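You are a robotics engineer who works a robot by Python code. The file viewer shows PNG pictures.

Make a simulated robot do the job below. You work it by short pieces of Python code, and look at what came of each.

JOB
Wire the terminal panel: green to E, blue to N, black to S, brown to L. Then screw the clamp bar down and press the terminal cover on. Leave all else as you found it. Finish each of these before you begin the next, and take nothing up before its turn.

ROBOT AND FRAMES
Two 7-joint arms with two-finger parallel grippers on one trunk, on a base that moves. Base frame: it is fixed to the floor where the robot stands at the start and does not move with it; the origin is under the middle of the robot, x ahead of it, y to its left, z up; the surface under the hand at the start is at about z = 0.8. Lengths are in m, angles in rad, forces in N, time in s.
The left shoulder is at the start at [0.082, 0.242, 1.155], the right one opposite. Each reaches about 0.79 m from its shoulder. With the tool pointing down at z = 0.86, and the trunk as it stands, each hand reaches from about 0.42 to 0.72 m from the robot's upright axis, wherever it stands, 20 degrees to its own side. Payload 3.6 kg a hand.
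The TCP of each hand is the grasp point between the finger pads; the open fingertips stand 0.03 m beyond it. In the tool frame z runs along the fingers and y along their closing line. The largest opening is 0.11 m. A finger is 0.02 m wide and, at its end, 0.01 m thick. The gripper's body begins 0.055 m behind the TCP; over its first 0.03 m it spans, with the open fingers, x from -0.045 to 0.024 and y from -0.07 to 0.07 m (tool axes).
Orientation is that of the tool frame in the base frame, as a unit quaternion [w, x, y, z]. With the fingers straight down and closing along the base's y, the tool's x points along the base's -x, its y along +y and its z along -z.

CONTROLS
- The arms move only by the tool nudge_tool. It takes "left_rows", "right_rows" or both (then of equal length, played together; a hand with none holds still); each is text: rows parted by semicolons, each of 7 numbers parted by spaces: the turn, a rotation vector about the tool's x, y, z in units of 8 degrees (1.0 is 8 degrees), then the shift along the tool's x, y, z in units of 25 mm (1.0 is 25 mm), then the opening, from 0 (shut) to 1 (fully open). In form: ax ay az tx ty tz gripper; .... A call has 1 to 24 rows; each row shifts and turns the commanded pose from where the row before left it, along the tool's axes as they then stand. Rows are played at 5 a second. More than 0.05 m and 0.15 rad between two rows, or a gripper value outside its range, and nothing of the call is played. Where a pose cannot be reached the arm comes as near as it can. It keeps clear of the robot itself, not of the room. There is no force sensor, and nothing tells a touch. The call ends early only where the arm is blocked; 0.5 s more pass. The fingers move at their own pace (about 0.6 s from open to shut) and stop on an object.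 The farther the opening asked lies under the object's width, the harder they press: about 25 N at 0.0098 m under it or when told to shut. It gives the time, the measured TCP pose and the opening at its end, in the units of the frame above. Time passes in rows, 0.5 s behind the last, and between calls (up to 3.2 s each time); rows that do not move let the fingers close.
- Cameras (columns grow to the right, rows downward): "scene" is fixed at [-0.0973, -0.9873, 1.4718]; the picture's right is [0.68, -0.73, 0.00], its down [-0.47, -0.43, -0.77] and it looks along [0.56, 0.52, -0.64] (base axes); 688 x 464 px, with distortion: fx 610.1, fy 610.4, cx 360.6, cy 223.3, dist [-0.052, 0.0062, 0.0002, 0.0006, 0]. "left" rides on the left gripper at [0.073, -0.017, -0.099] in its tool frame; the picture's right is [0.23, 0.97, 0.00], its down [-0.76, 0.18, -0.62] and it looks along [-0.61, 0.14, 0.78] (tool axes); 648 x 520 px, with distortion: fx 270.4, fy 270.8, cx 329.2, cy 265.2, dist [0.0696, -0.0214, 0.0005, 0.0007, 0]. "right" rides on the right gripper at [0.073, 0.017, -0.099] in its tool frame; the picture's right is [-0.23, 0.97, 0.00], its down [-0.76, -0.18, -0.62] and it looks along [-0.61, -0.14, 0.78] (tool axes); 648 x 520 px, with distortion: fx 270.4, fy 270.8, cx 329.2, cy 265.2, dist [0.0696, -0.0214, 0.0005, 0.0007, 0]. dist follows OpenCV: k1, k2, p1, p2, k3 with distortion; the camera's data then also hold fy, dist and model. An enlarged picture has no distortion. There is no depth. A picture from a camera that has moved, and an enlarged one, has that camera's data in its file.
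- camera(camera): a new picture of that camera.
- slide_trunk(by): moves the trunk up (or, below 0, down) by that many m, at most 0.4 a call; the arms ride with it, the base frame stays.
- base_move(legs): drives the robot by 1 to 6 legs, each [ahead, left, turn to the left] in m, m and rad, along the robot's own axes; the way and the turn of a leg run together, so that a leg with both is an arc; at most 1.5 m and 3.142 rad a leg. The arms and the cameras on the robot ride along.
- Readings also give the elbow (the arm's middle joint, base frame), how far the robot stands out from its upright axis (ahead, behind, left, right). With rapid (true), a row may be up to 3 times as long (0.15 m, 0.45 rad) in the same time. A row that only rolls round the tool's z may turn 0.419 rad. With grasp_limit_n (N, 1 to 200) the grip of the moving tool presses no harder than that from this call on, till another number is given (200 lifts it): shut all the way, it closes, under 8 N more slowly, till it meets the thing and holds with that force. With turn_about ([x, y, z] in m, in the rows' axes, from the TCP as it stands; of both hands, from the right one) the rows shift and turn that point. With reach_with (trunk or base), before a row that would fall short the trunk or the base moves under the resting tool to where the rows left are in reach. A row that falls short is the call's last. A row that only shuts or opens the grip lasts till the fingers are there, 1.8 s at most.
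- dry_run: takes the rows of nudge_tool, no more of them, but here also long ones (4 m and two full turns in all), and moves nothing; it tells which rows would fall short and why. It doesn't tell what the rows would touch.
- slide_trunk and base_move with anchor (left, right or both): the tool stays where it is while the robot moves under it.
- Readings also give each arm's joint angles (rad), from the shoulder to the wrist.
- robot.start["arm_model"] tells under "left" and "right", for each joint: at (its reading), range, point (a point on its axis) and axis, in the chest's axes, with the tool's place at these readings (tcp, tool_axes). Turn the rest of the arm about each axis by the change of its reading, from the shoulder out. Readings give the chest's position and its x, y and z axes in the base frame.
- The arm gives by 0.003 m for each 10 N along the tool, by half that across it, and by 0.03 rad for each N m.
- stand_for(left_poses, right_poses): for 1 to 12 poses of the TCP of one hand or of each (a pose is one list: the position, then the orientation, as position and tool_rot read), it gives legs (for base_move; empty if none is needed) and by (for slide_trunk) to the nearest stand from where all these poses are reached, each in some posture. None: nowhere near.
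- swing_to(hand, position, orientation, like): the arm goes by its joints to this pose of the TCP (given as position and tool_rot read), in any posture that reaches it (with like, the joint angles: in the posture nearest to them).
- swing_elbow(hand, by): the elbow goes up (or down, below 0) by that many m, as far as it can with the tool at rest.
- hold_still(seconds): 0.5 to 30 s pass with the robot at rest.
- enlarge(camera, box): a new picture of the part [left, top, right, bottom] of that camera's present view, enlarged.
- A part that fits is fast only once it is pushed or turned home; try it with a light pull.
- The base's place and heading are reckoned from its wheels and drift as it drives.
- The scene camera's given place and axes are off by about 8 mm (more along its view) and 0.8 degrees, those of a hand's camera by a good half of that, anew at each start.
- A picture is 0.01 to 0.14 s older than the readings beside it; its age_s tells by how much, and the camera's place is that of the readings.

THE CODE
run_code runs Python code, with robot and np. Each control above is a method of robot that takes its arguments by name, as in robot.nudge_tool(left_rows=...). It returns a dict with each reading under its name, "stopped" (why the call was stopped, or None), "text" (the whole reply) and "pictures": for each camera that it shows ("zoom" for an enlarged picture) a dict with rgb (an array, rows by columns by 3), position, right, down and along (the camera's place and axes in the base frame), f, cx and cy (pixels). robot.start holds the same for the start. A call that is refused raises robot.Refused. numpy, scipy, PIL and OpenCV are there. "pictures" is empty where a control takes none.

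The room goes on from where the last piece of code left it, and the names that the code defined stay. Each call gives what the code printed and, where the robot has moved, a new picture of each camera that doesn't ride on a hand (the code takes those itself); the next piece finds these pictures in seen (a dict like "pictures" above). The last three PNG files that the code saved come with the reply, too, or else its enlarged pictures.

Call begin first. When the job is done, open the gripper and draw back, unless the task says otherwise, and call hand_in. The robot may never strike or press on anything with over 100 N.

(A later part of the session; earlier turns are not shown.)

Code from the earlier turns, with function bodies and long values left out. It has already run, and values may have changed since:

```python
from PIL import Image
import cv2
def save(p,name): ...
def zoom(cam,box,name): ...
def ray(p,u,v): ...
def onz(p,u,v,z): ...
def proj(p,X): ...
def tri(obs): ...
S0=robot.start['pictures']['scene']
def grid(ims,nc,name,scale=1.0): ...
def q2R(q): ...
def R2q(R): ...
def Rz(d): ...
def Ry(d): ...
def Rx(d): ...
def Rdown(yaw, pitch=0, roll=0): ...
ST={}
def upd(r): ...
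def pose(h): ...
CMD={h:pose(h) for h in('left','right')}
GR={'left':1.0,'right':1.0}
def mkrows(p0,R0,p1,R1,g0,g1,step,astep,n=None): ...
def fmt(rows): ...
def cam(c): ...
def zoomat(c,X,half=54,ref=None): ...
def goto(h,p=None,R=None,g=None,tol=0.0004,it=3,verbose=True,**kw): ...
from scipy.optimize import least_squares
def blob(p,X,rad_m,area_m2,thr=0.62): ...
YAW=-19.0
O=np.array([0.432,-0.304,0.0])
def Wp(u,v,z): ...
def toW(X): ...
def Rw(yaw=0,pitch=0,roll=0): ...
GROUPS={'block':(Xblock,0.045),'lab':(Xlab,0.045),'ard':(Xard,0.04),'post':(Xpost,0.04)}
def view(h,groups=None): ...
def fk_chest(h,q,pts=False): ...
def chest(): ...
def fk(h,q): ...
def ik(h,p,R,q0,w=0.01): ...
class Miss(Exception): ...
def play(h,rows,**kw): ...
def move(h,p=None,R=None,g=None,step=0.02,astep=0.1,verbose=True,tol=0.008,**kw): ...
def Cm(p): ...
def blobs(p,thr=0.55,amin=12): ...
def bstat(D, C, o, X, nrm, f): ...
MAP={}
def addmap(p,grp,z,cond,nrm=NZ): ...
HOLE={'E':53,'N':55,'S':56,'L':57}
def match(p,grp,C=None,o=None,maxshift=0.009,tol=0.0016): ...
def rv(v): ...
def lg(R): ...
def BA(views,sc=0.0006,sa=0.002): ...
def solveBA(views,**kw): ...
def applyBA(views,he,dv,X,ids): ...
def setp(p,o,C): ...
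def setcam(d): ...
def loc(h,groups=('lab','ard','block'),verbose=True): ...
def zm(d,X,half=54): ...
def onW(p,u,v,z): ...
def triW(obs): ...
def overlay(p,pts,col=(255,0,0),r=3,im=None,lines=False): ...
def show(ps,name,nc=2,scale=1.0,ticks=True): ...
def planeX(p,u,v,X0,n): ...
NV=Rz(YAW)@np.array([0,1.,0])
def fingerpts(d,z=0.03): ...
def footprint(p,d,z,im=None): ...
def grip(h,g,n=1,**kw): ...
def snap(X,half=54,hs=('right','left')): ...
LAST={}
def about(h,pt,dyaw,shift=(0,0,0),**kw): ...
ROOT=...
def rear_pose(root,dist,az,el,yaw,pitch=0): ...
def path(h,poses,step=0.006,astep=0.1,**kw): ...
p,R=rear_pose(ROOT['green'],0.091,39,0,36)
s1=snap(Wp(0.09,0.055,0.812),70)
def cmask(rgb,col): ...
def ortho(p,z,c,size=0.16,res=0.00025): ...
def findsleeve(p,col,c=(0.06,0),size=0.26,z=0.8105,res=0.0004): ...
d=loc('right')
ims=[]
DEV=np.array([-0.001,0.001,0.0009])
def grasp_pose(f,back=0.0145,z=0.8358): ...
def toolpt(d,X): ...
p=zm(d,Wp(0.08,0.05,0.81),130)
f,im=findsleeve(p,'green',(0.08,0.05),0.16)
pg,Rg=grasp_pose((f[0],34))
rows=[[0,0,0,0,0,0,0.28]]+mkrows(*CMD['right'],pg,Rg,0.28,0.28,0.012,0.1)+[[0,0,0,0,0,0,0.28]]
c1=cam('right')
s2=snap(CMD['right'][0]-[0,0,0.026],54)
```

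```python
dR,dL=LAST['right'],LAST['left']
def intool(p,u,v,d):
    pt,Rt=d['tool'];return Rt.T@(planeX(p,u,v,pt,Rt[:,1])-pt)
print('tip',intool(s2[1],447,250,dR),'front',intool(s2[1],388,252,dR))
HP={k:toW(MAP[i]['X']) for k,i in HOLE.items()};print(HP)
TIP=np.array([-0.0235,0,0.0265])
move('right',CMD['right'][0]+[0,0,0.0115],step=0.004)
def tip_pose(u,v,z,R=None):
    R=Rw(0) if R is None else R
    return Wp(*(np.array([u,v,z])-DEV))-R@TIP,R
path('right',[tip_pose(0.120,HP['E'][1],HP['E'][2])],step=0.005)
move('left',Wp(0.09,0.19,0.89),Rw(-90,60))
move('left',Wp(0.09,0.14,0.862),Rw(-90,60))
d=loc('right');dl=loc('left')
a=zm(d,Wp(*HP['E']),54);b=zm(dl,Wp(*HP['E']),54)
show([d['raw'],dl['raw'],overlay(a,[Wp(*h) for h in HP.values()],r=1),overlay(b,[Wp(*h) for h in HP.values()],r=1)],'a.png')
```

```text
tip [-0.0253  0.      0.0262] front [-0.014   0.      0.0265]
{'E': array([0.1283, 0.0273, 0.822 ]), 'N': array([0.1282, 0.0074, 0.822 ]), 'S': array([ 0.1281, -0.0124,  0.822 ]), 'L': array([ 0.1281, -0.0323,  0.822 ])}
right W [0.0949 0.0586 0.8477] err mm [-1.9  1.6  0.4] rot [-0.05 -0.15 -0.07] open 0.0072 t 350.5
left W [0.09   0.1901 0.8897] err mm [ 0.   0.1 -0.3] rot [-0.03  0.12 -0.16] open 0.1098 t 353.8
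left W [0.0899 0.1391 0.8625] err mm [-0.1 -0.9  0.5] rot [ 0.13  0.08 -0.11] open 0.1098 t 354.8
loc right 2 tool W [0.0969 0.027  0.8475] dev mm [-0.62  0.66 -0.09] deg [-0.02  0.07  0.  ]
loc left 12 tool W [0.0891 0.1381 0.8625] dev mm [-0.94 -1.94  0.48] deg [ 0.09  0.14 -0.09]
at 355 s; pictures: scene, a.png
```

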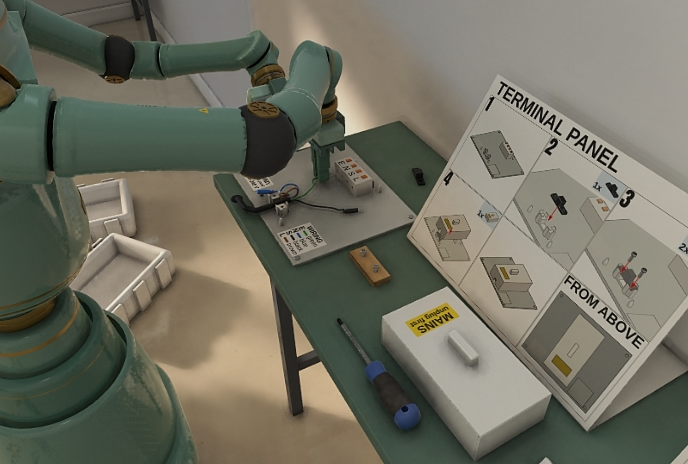

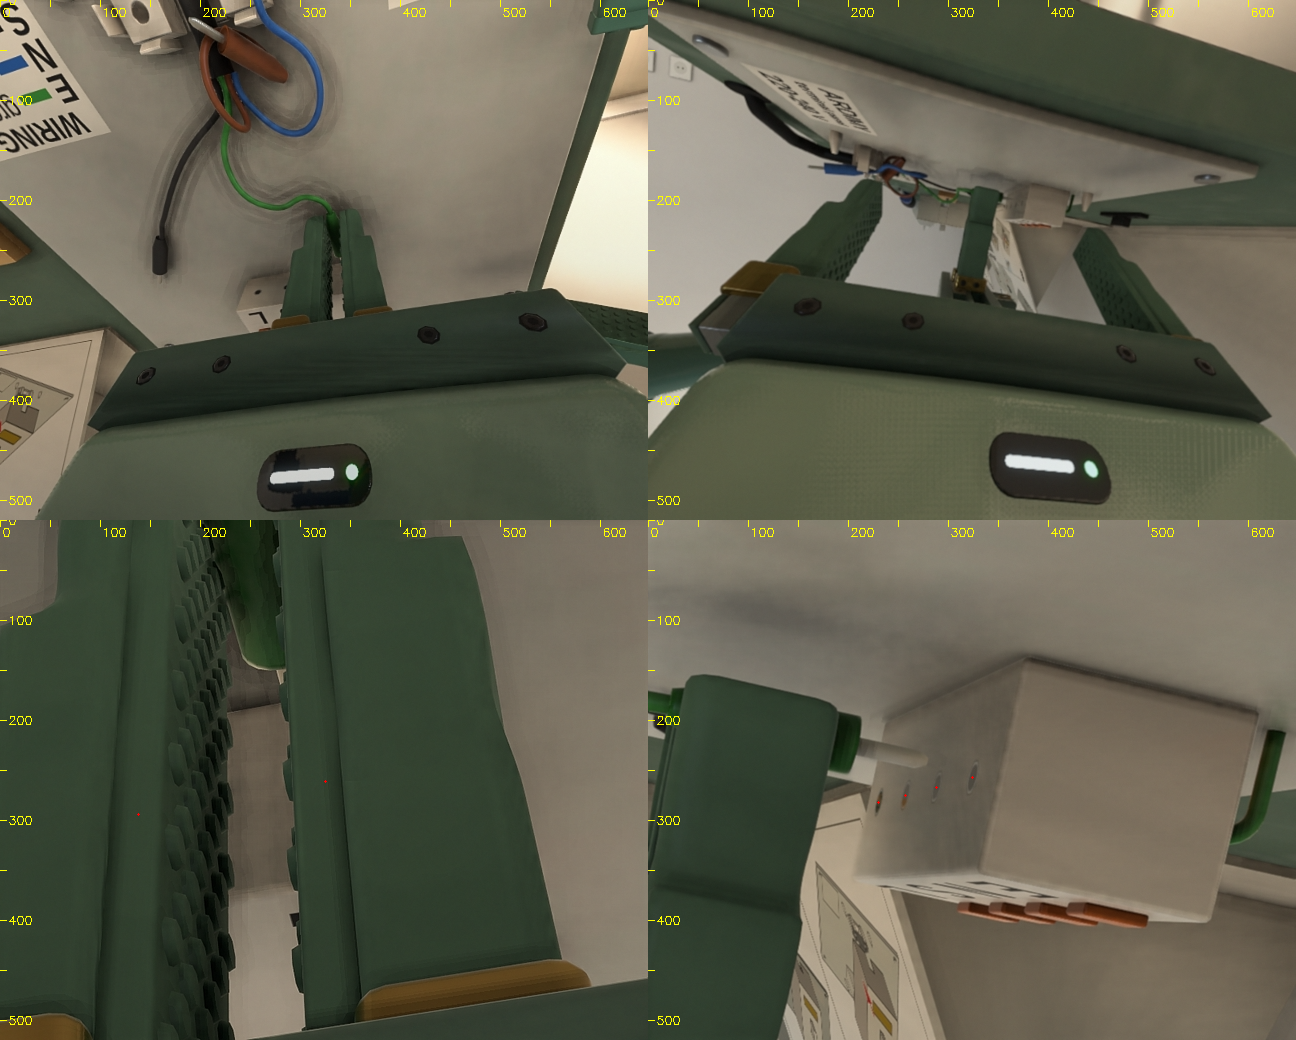

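```python
def view(h,groups=None):
    p=cam(h); d={'raw':p,'pose':pose(h),'cmd':CMD[h],'h':h}
    for k,(X,rad) in GROUPS.items():
        if groups is not None and k not in groups: continue
        P=np.array([m['X'] for m in MAP.values() if m['g']==k])
        if len(P)==0: continue
        c=(P-p['position'])@Cm(p);ok=(c[:,2]>0.03)&(abs(c[:,0])<1.25*c[:,2])&(abs(c[:,1])<1.0*c[:,2])
        if not ok.any(): continue
        uv=np.atleast_2d(proj(p,P[ok]));uv=uv[(uv[:,0]>3)&(uv[:,0]<645)&(uv[:,1]>3)&(uv[:,1]<350)]
        if len(uv)<2: continue
        lo,hi=uv.min(0)-18,uv.max(0)+18;cx,cy=(lo+hi)/2;hw=max(54,(hi[0]-lo[0])/2,(hi[1]-lo[1])/2*648/520);hh=hw*520/648
        cx=min(max(cx,hw),648-hw);cy=min(max(cy,hh),520-hh)
        d[k]=robot.enlarge(camera=h,box=[int(round(x)) for x in(cx-hw,cy-hh,cx+hw,cy+hh)])['pictures']['zoom']
    return d
d=loc('right');print([i for i,_ in d['obs']])
SR=cam('scene')
s=zoomat('scene',Wp(0.125,0.0,0.822),57,SR)
show([s,overlay(d['block'],[Wp(*h) for h in HP.values()],r=1),d['lab']],'a.png',3)
Image.fromarray(cv2.resize(s['rgb'][100:330,130:480],None,fx=3,fy=3,interpolation=cv2.INTER_CUBIC)).save('b.png')
```

```text
loc right 8 tool W [0.0962 0.0273 0.8481] dev mm [-1.32  0.98  0.43] deg [-0.11  0.03 -0.01]
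[12, 19, 20, 21, 25, 26, 52, 57]
at 359 s; pictures: b.png
```

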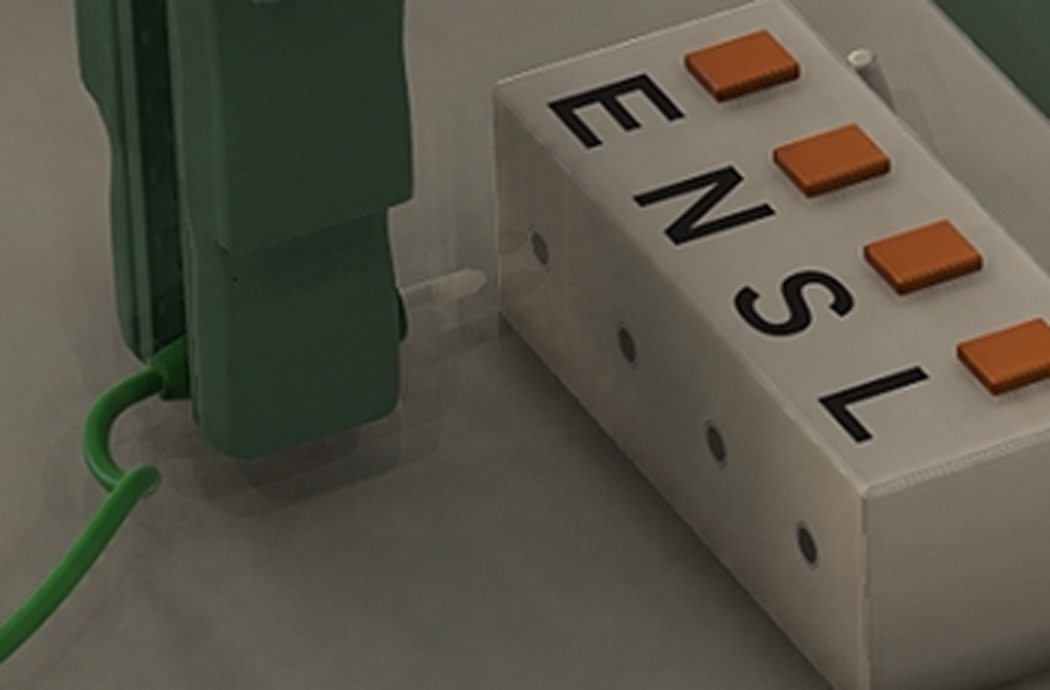

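```python
So,SC=np.array(S0['position'],float),Cm(S0)
sz={k:zoomat('scene',GROUPS[k][0],57,SR) for k in('lab','ard','block')}
def scene_fit(sz,maxshift):
    obs=[]
    for k,p in sz.items():
        setp(p,So,SC);m=match(p,k,maxshift=maxshift,tol=0.0012);obs+=m;print(k,len(m))
    X=np.array([MAP[i]['X'] for i,_ in obs]);U=np.array([u for _,u in obs])
    def f(x):
        c=(X-(np.array(S0['position'])+x[:3]))@(rv(x[3:])@Cm(S0));e=(c[:,:2]/c[:,2:]-U).ravel()/0.00015
        return np.r_[np.sign(e)*np.sqrt(2*np.log1p(e*e/2)),x[:3]/0.012,x[3:]/0.015]
    s=least_squares(f,np.r_[So-S0['position'],lg(SC@Cm(S0).T)],x_scale=0.001);print(s.x,s.cost,len(obs))
    return np.array(S0['position'])+s.x[:3],rv(s.x[3:])@Cm(S0)
So,SC=scene_fit(sz,0.025);So,SC=scene_fit(sz,0.003)
setp(SR,So,SC)
def zs_(X,half=57): return setp(zoomat('scene',X,half,SR),So,SC)
s=zs_(Wp(*HP['E']));b=zm(dl,Wp(*HP['E']),54)
def crop(p,X,half=80,k=4):
    u,v=proj(p,X);x0,y0=int(round(u-half)),int(round(v-half))
    M=np.array([[k,0,-k*x0],[0,k,-k*y0]],float)
    q={kk:vv for kk,vv in p.items() if kk!='_b'};q['rgb']=cv2.warpAffine(p['rgb'],M,(2*half*k,2*half*k),flags=cv2.INTER_CUBIC)
    q['f']=p['f']*k;q['cx']=(p['cx']-x0)*k;q['cy']=(p['cy']-y0)*k;return q
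def guide(p,H):
    im=p['rgb'].copy()
    im=np.clip((im.astype(float)-im.mean())*1.5+135,0,255).astype(np.uint8)
    overlay(p,[Wp(H[0]-0.002*i,H[1],H[2]) for i in range(12)],(255,0,0),2,im);return im
sc=crop(s,Wp(*(HP['E']-[0.005,0,0])),50,6);bc=crop(b,Wp(*(HP['E']-[0.005,0,0])),100,3)
show([guide(sc,HP['E']),guide(bc,HP['E'])],'a.png')
```

```text
lab 19
ard 7
block 6
[-0.0014  0.002   0.0031  0.0044  0.0073 -0.0101] 1.9219810321521975 32
lab 19
ard 7
block 6
[-0.0014  0.002   0.0031  0.0044  0.0073 -0.0101] 1.9216954418969625 32
at 362 s; pictures: a.png
```

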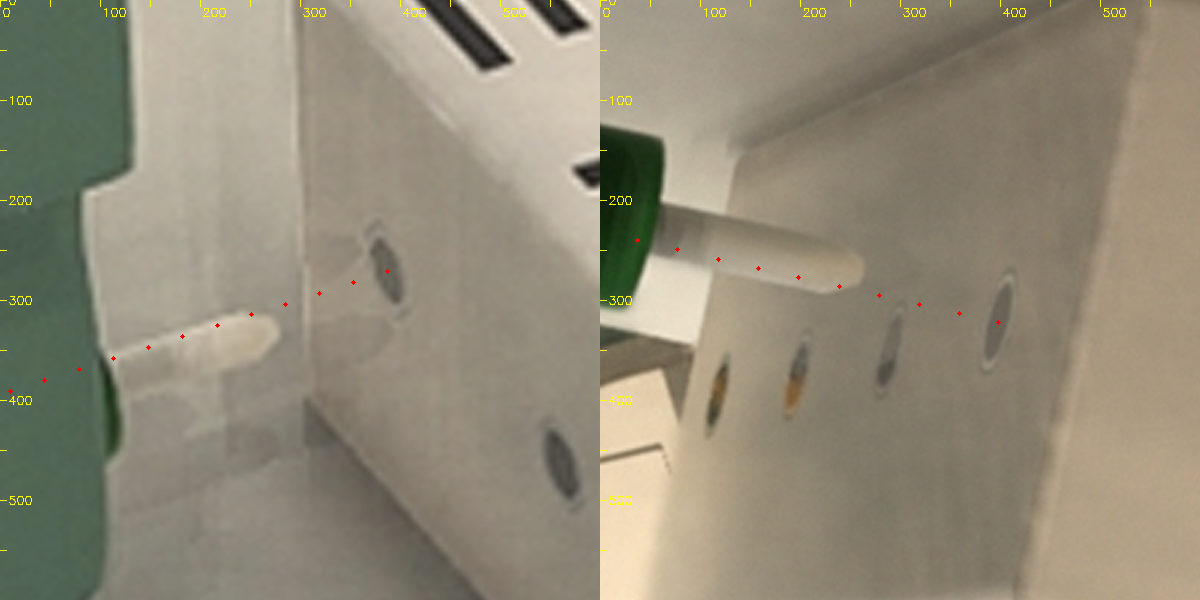

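```python
X,e=triW([(sc,279,331),(bc,264,271)]);print(X,e,(X-HP['E'])*1000)
X2,e=triW([(sc,120,380),(bc,63,228)]);print(X2,e)
def rel(h,du=0,dv=0,dz=0,step=0.002,**kw):
    return move(h,CMD[h][0]+Rz(YAW)@np.array([du,dv,dz])/1000,step=step,verbose=False,**kw)
def pinview(k,name='a.png',locs=True):
    global sc,bc
    d=loc('right');dl=loc('left',verbose=False);LAST['right']=d;LAST['left']=dl
    s=zs_(Wp(*HP[k]));b=zm(dl,Wp(*HP[k]),54)
    sc=crop(s,Wp(*(HP[k]-[0.005,0,0])),50,6);bc=crop(b,Wp(*(HP[k]-[0.005,0,0])),100,3)
    show([guide(sc,HP[k]),guide(bc,HP[k])],name)
dd=(HP['E']-X)*1000
rel('right',dd[0]-2.5,dd[1],dd[2])
pinview('E')
```

```text
[0.1215 0.0266 0.821 ] [0. 0.] [-6.7731 -0.7439 -1.0255]
[0.1119 0.0262 0.8212] [0.29 0.29]
loc right 8 tool W [0.1002 0.0276 0.849 ] dev mm [-1.57  0.56  0.35] deg [-0.12  0.05 -0.02]
at 367 s; pictures: scene, a.png
```

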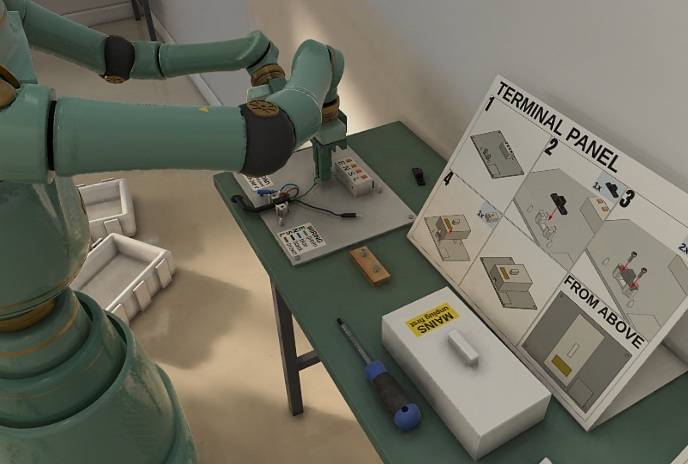

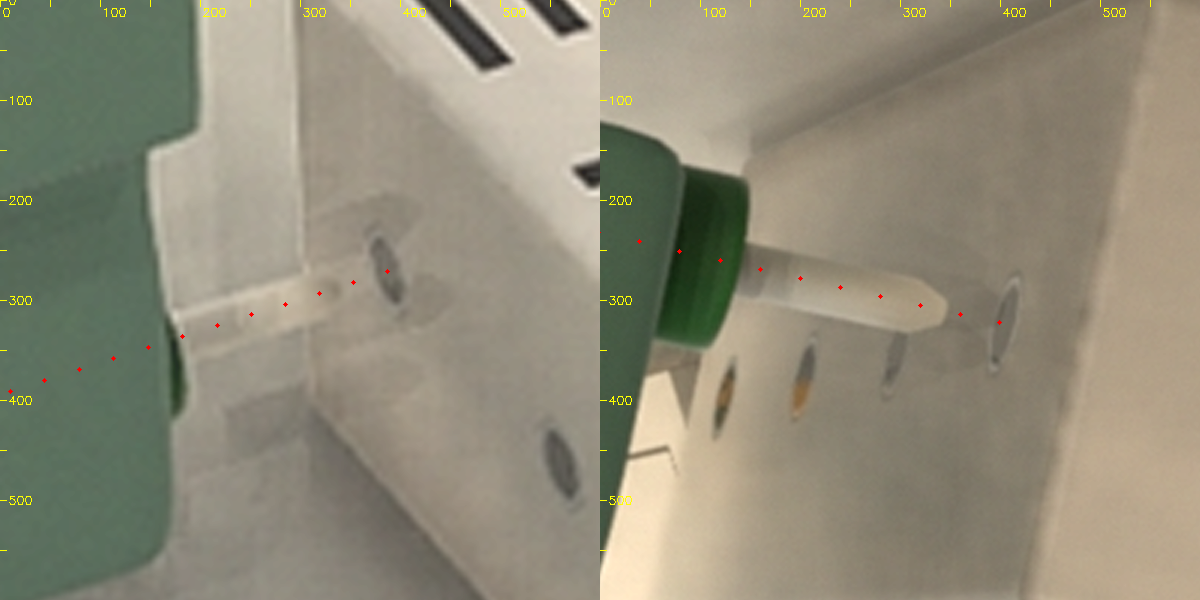

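```python
rel('right',7,0.1,0,step=0.001)
pinview('E','a.png')
rel('right',6,0,0,step=0.001)
pinview('E','b.png')
```

```text
loc right 3 tool W [0.107  0.0276 0.8487] dev mm [-1.78  0.5   0.  ] deg [-0.09  0.08 -0.02]
loc right 3 tool W [0.112  0.0276 0.8485] dev mm [-2.74  0.45 -0.13] deg [-0.13  0.14 -0.04]
at 375 s; pictures: scene, a.png, b.png
```

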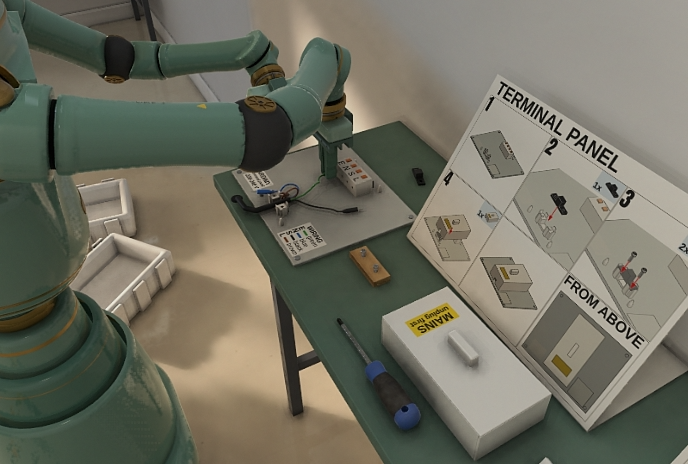

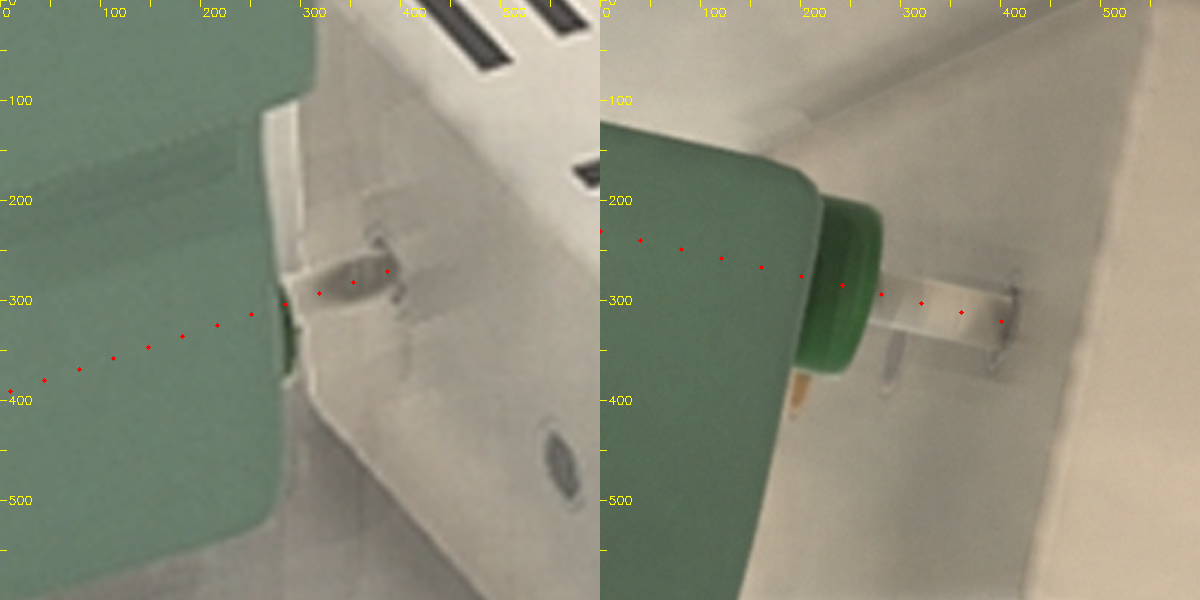

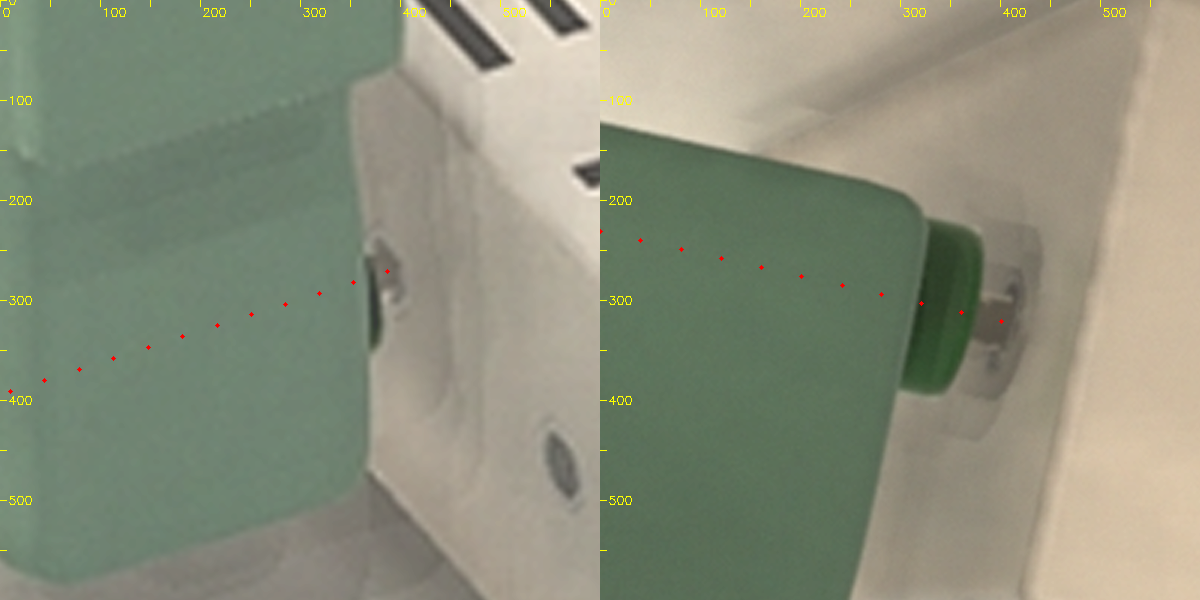

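```python
rel('right',2,0,0,step=0.001)
pinview('E','a.png')
rel('right',2,0,0,step=0.001)
pinview('E','b.png')
```

```text
loc right 3 tool W [0.1134 0.0278 0.8491] dev mm [-3.38  0.68  0.4 ] deg [-0.1   0.31  0.08]
loc right 3 tool W [0.1147 0.0277 0.8488] dev mm [-4.06  0.6   0.16] deg [-0.17  0.44  0.07]
at 380 s; pictures: scene, a.png, b.png
```

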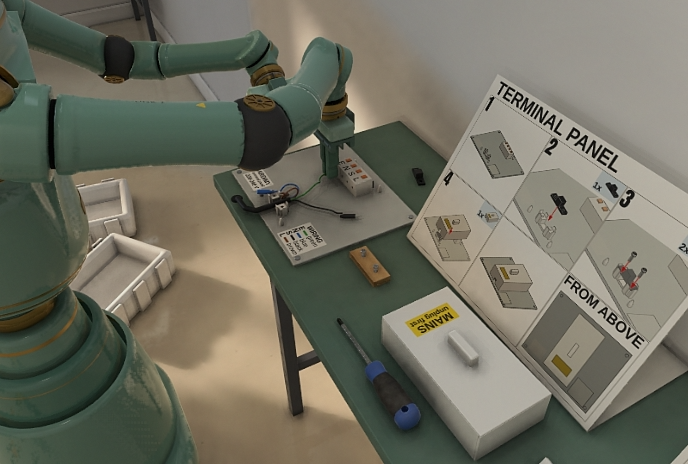

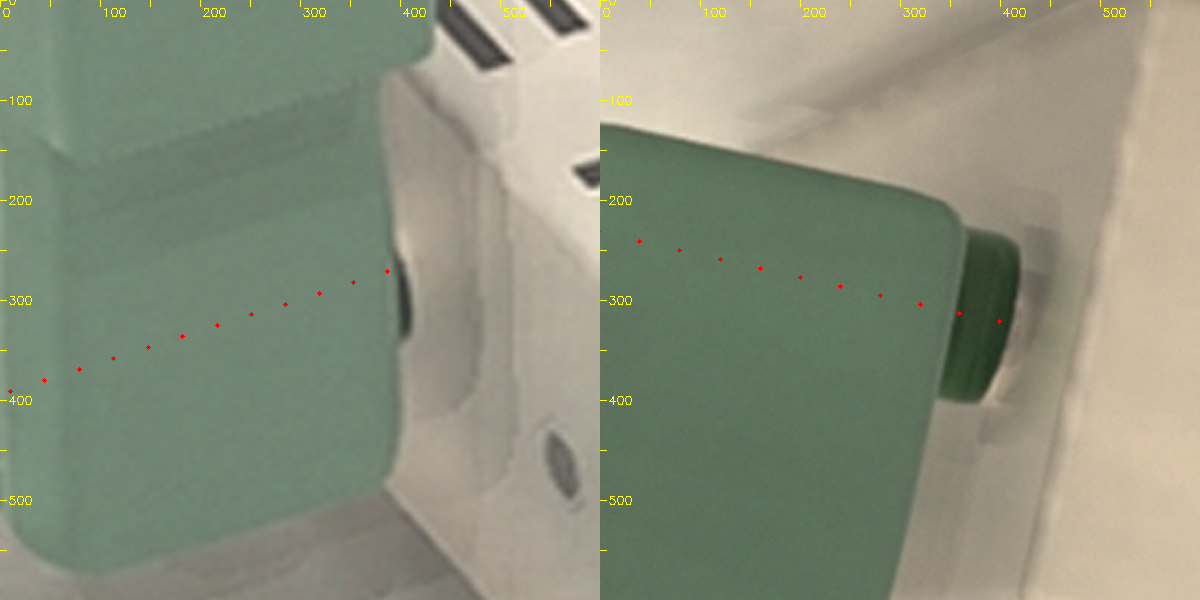

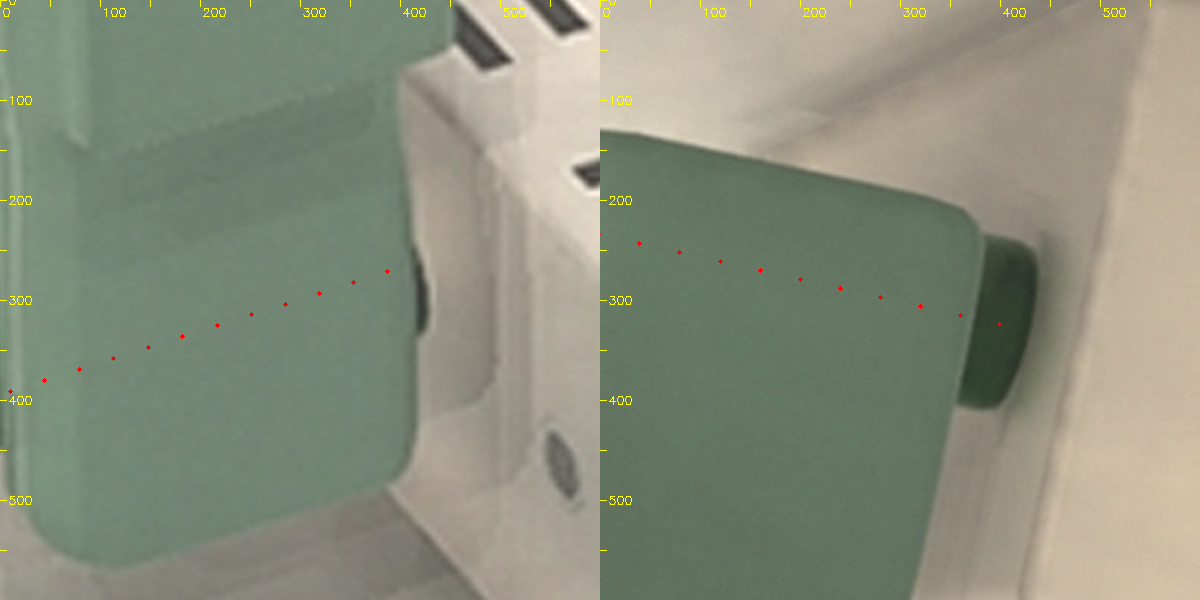

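```python
def side(k):
    dl=LAST['left'];b=zm(dl,Wp(*HP[k]),54);bc=crop(b,Wp(*(HP[k]-[0.005,0,0])),75,3);return guide(bc,HP[k])
ims=[side('E')]
for du in (1.5,-4,-1.5):
    rel('right',du,0,0,step=0.001);d=loc('right');ims.append(side('E'))
show(ims,'a.png',4)
```

```text
loc right 3 tool W [0.115  0.0278 0.8488] dev mm [-5.32  0.6   0.17] deg [-0.16  0.85  0.11]
loc right 3 tool W [0.1146 0.0278 0.8487] dev mm [-1.63  0.64  0.05] deg [-0.1   0.09 -0.01]
loc right 3 tool W [0.1144 0.0278 0.8488] dev mm [-0.33  0.69  0.16] deg [-0.06  0.02  0.03]
at 386 s; pictures: scene, a.png
```

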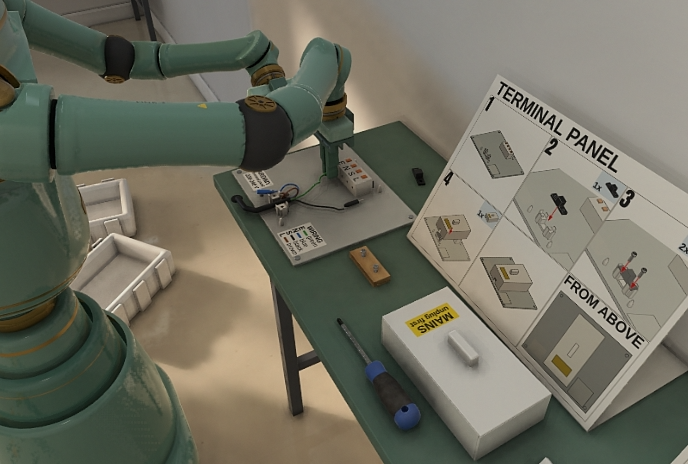

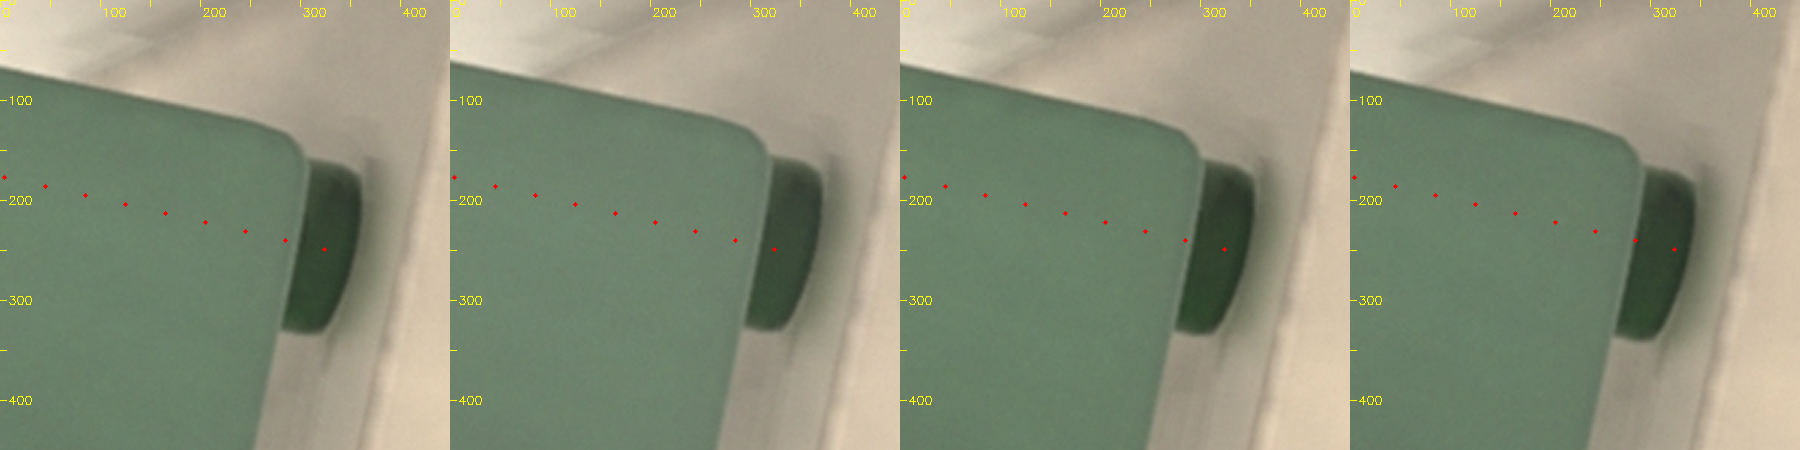

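```python
ims=[]
for du in (-1.5,6,-3):
    rel('right',du,0,0,step=0.001);d=loc('right');ims.append(side('E'))
grip('right',0.135,2)
ims.append(side('E'))
rel('right',-2,0,0);rel('right',0,0,40,step=0.01)
ims.append(side('E'))
show(ims,'a.png',5,0.8)
move('right',Wp(0.05,0.01,0.91),Rw(0),g=0.6)
d=loc('right');a=zm(d,Wp(0.06,0.0,0.81),150);b=zm(d,Wp(0.0,0.02,0.82),70)
show([a,b],'b.png')
```

```text
loc right 3 tool W [0.1137 0.0279 0.8489] dev mm [0.47 0.75 0.25] deg [-0.01 -0.04  0.01]
loc right 3 tool W [0.1148 0.0279 0.8488] dev mm [-4.52  0.73  0.12] deg [-0.15  0.44  0.06]
loc right 3 tool W [0.1147 0.0278 0.8486] dev mm [-1.62  0.68 -0.02] deg [-0.09  0.07 -0.02]
open 0.0153
right W [0.0503 0.011  0.9088] err mm [ 0.3  1.  -1.2] rot [-0.11 -0.02 -0.11] open 0.0663 t 397.3
loc right 39 tool W [0.0498 0.0113 0.9093] dev mm [-0.24  1.28 -0.72] deg [-0.13 -0.11 -0.07]
at 398 s; pictures: scene, a.png, b.png
```

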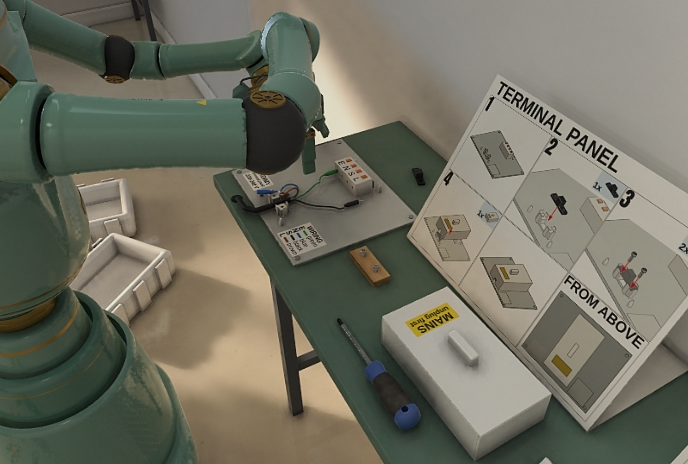

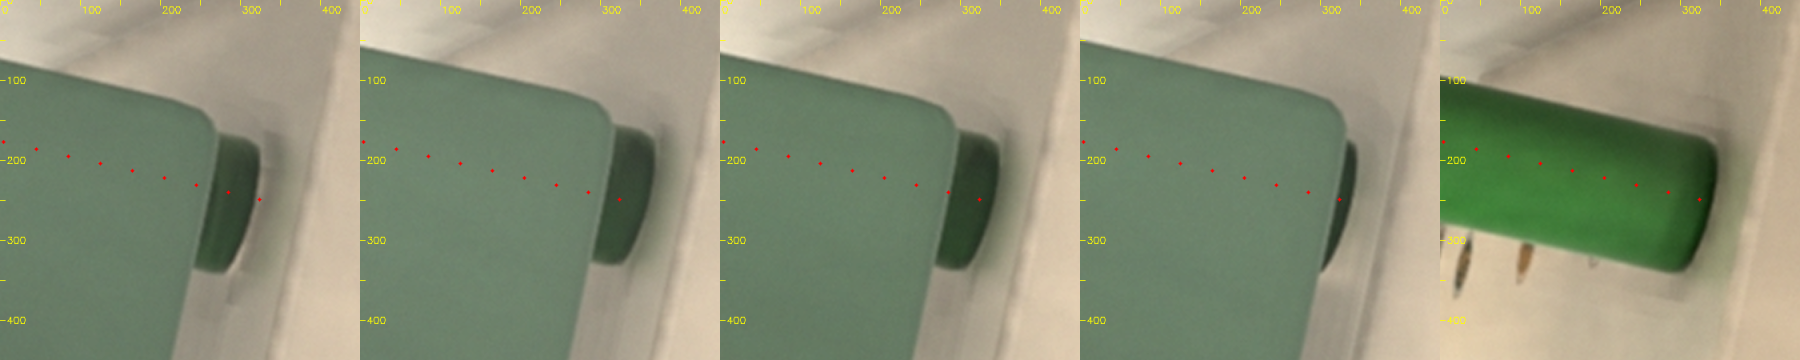

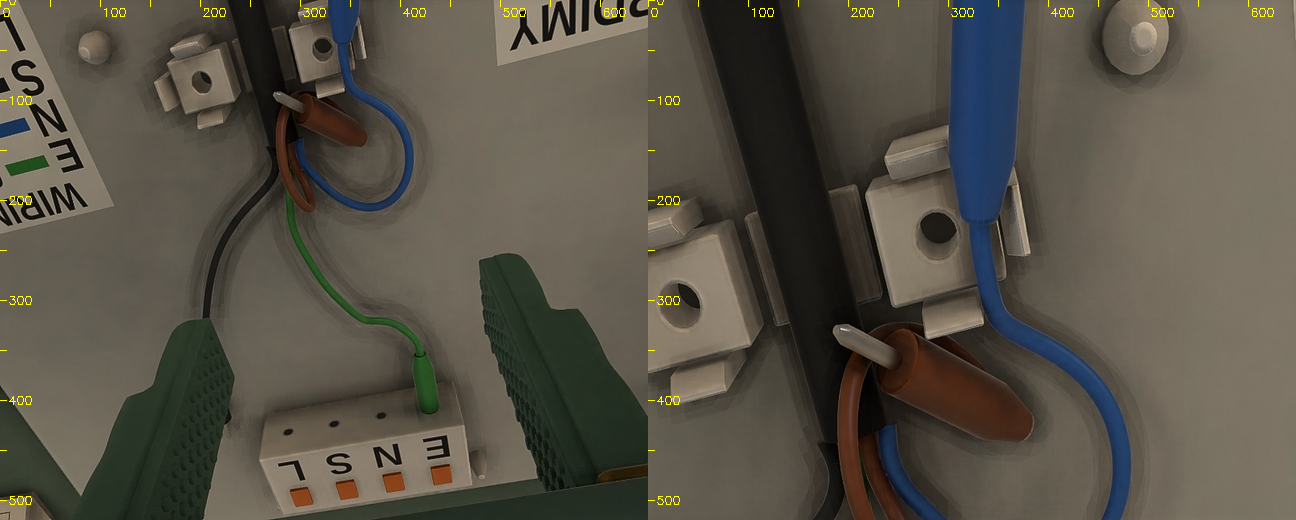

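```python
move('right',Wp(0.03,0.02,0.90),Rw(0))
move('left',Wp(0.0,0.15,0.865),Rw(-90,55))
d=loc('right');dl=loc('left')
a=zm(d,Wp(-0.01,0.025,0.828),60);b=zm(dl,Wp(-0.005,0.025,0.825),54)
show([a,b],'a.png')
```

```text
right W [0.0285 0.0203 0.8989] err mm [-1.5  0.3 -1.1] rot [-0.24  0.08 -0.11] open 0.0663 t 401.5
left W [0.0011 0.1496 0.8641] err mm [ 1.1 -0.4 -0.9] rot [-0.38  0.03  0.13] open 0.1098 t 403.0
loc right 35 tool W [0.0305 0.0211 0.8996] dev mm [ 0.46  1.09 -0.41] deg [-0.17 -0.03 -0.03]
loc left 15 tool W [0.0014 0.1485 0.8651] dev mm [ 1.4  -1.48  0.15] deg [-0.05 -0.02 -0.01]
at 404 s; pictures: scene, a.png
```

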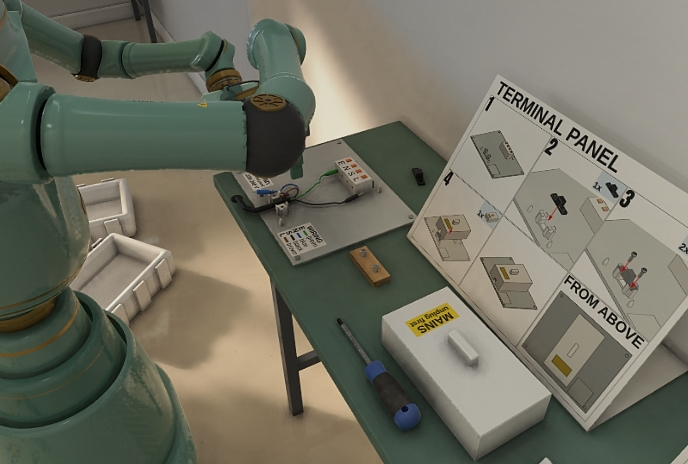

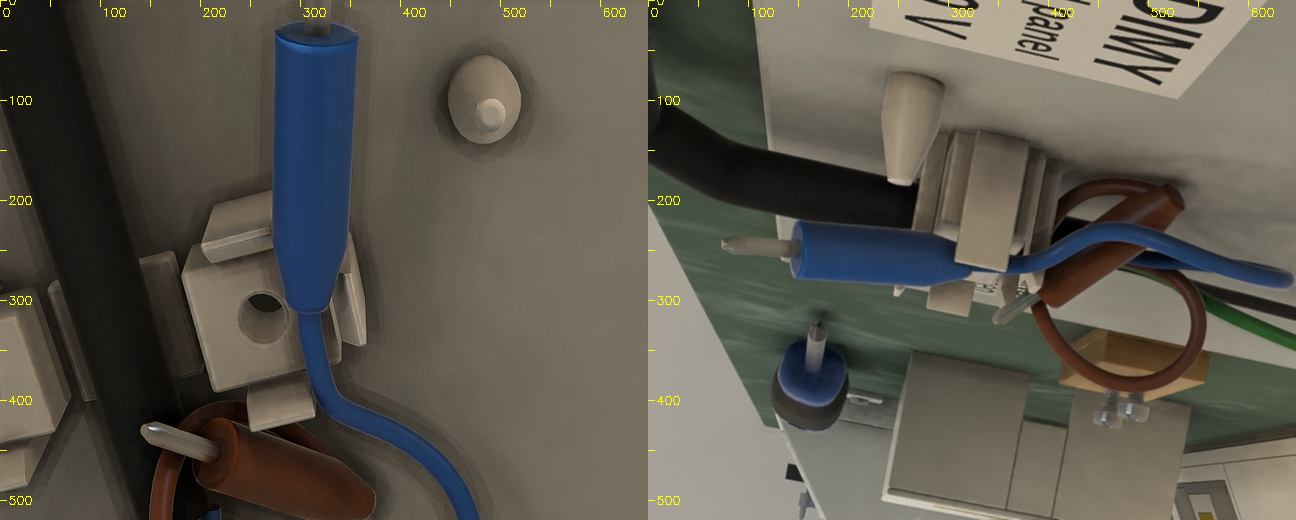

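```python
for n,u1,u2 in [('front',(318,34),(151,249)),('rear',(310,306),(322,268)),('cone top',(491,115),(251,181)),('left tab top',(357,301),(332,267)),('brown tip',(142,429),(346,321)),('brown front',(217,454),(396,295)),('brown rear',(366,500),(527,193))]:
    print(n,*triW([(a,*u1),(b,*u2)]))
for n,u,z in [('rear tab',(203,250),0.829),('rear tab',(272,233),0.829),('hole',(264,316),0.823),('post c',(183,256),0.823),('post c',(217,390),0.823),('post c',(341,362),0.823)]: print(n,onW(a,*u,z))
print(toW(planeX(b,73,244,Wp(0,0.028,0),NV)))
print(toW(planeX(b,340,247,Wp(0,0.0245,0),NV)),toW(planeX(b,300,238,Wp(0,0.0245,0),NV)))
```

```text
front [-0.03    0.0294  0.8296] [0.02 0.02]
rear [-0.0047  0.0222  0.826 ] [0.1 0.1]
cone top [-0.0177  0.0453  0.8202] [0.12 0.12]
left tab top [-0.0039  0.0274  0.8263] [0.33 0.33]
brown tip [0.0024 0.0006 0.8303] [0.12 0.12]
brown front [0.0089 0.0073 0.8254] [0.05 0.05]
brown rear [0.0245 0.0221 0.8083] [0.2 0.2]
rear tab [-0.0137  0.0126  0.829 ]
rear tab [-0.0136  0.0203  0.829 ]
hole [-0.0043  0.0166  0.823 ]
post c [-0.0125  0.0095  0.823 ]
post c [0.0024 0.0091 0.823 ]
post c [0.0027 0.024  0.823 ]
[-0.0412  0.028   0.831 ]
[-0.0027  0.0245  0.8227] [-0.0088  0.0245  0.8227]
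at 404 s; pictures: none, as the robot has not moved
```

```python
move('left',Wp(-0.01,0.22,0.885),Rw(-90,50))
move('right',Wp(0.0,0.02,0.93),Rw(80),g=0.14)
Fb=np.array([-0.030,0.0294,0.8296]);Rb=Rw(164,8)
axb=-Rb[:,0]
gp=Wp(*(Fb-DEV))-0.003*axb-Rb[:,2]*0.0255   # finger centre 3 mm behind the sleeve's front
move('right',gp+[0,0,0.04],Rb)
move('right',gp+[0,0,0.014],Rb)
d=loc('right');dl=loc('left')
a=zm(d,Wp(-0.02,0.025,0.828),60);b=zm(dl,Wp(-0.02,0.025,0.83),54)
show([footprint(a,d,0.828),footprint(b,d,0.828),d['raw']],'a.png');print(ST['right_joint angles'])
```

```text
left W [-0.0097  0.2223  0.8844] err mm [ 0.3  2.3 -0.6] rot [ 0.21  0.01 -0.12] open 0.1098 t 408.0
right W [-0.0017  0.0209  0.9311] err mm [-1.7  0.9  1.1] rot [ 0.24  0.1  -0.33] open 0.015 t 411.1
right W [-0.022   0.0284  0.8924] err mm [ 0.7  1.8 -1.1] rot [-0.12  0.17 -0.11] open 0.015 t 414.4
right W [-0.0251  0.0272  0.8663] err mm [-2.4  0.6 -1.2] rot [-0.13  0.17 -0.22] open 0.015 t 415.3
loc right 22 tool W [-0.0248  0.0274  0.8676] dev mm [-2.03  0.8   0.07] deg [ 0.05  0.24 -0.3 ]
loc left 15 tool W [-0.0096  0.2194  0.885 ] dev mm [ 0.36 -0.59 -0.01] deg [ 0.11  0.02 -0.03]
[1.166, 0.374, -1.164, 1.737, 2.039, -2.288, -0.798]
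at 416 s; pictures: scene, a.png
```

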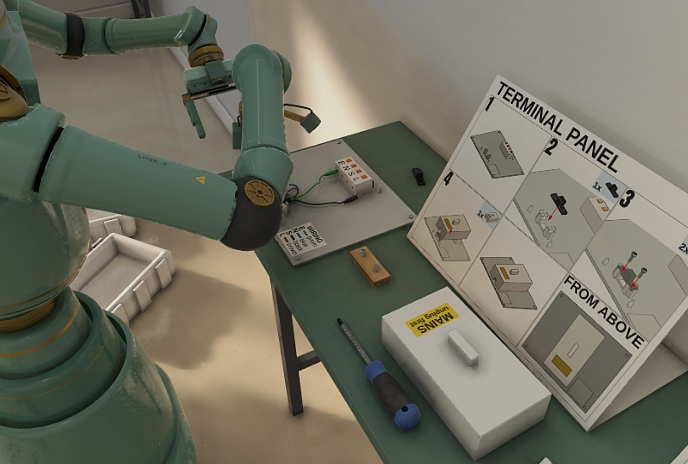

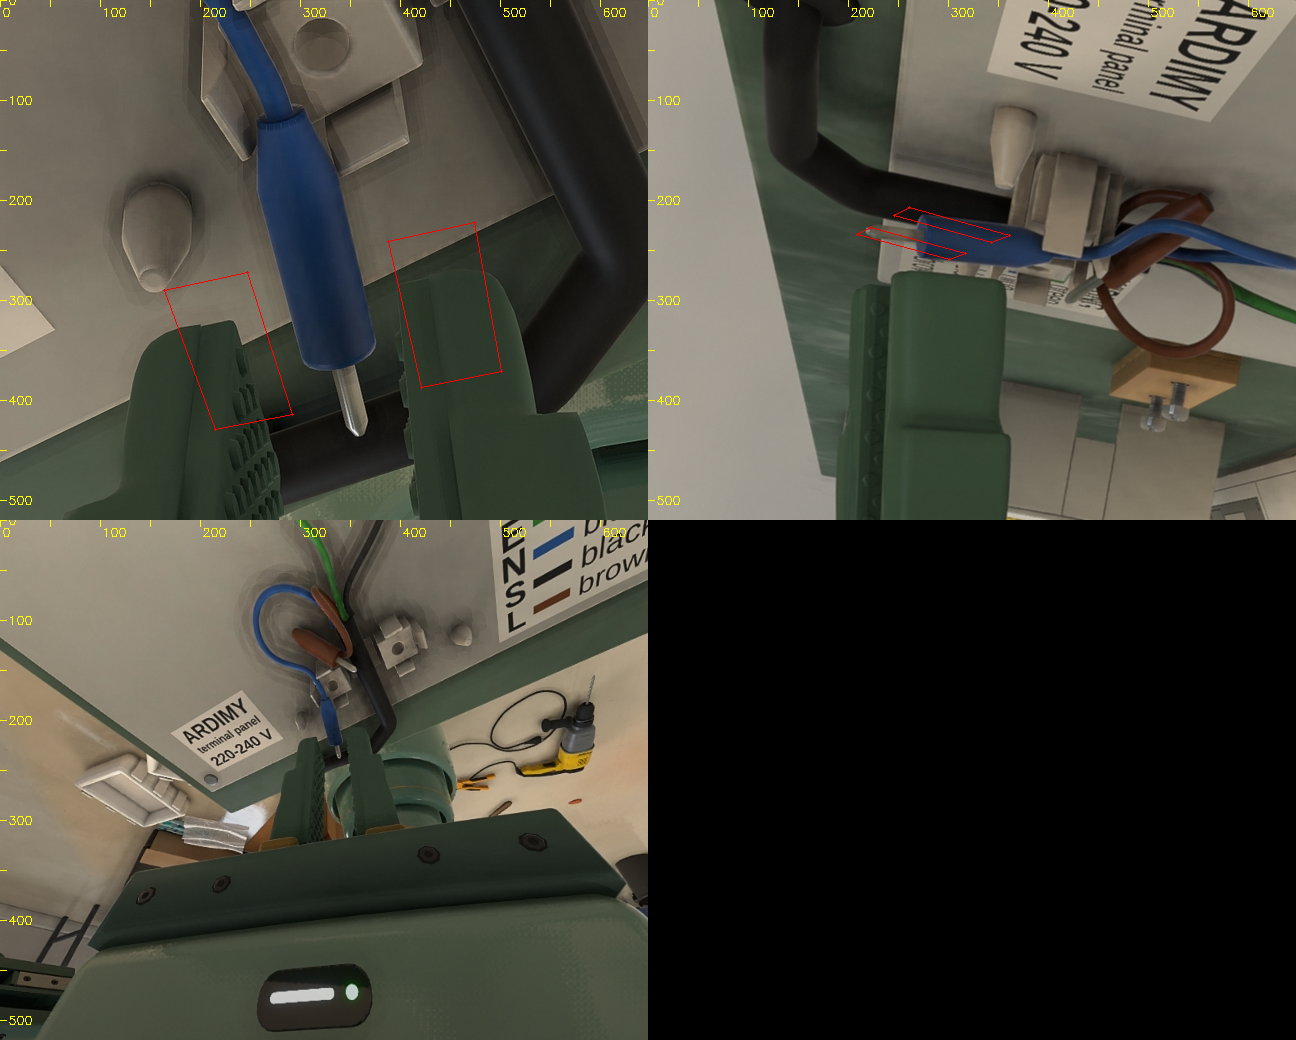

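```python
print(onW(a,331,178,0.8265),onW(a,408,143,0.8265),onW(a,338,356,0.8296))
for F in fingerpts(d): print([toW(x) for x in F[:2]])
gp2=gp-0.0048*axb
move('right',gp2+[0,0,0.014])
move('right',gp2,step=0.004)
s1=snap(Wp(-0.02,0.025,0.828),60)
grip('right',0.0,3)
s2=snap(Wp(-0.02,0.025,0.828),60)
show(s1+s2,'a.png')
```

```text
[-0.013   0.0205  0.8265] [-0.0135  0.0121  0.8265] [-0.0307  0.0296  0.8296]
[array([-0.0363,  0.0386,  0.8393]), array([-0.0173,  0.033 ,  0.8365])]
[array([-0.0405,  0.0242,  0.8393]), array([-0.0215,  0.0186,  0.8365])]
right W [-0.0193  0.0268  0.8665] err mm [-1.1  1.5 -0.4] rot [-0.13  0.17 -0.22] open 0.015 t 419.7
right W [-0.0194  0.0241  0.8508] err mm [-1.2 -1.2 -2.1] rot [-0.13  0.17 -0.22] open 0.015 t 420.7
loc right 23 tool W [-0.0199  0.0254  0.8521] dev mm [-1.71  0.1  -0.73] deg [ 0.05  0.24 -0.29]
open 0.0074
loc right 23 tool W [-0.0201  0.0258  0.8527] dev mm [-1.95  0.48 -0.19] deg [-0.    0.34 -0.36]
at 423 s; pictures: scene, a.png
```

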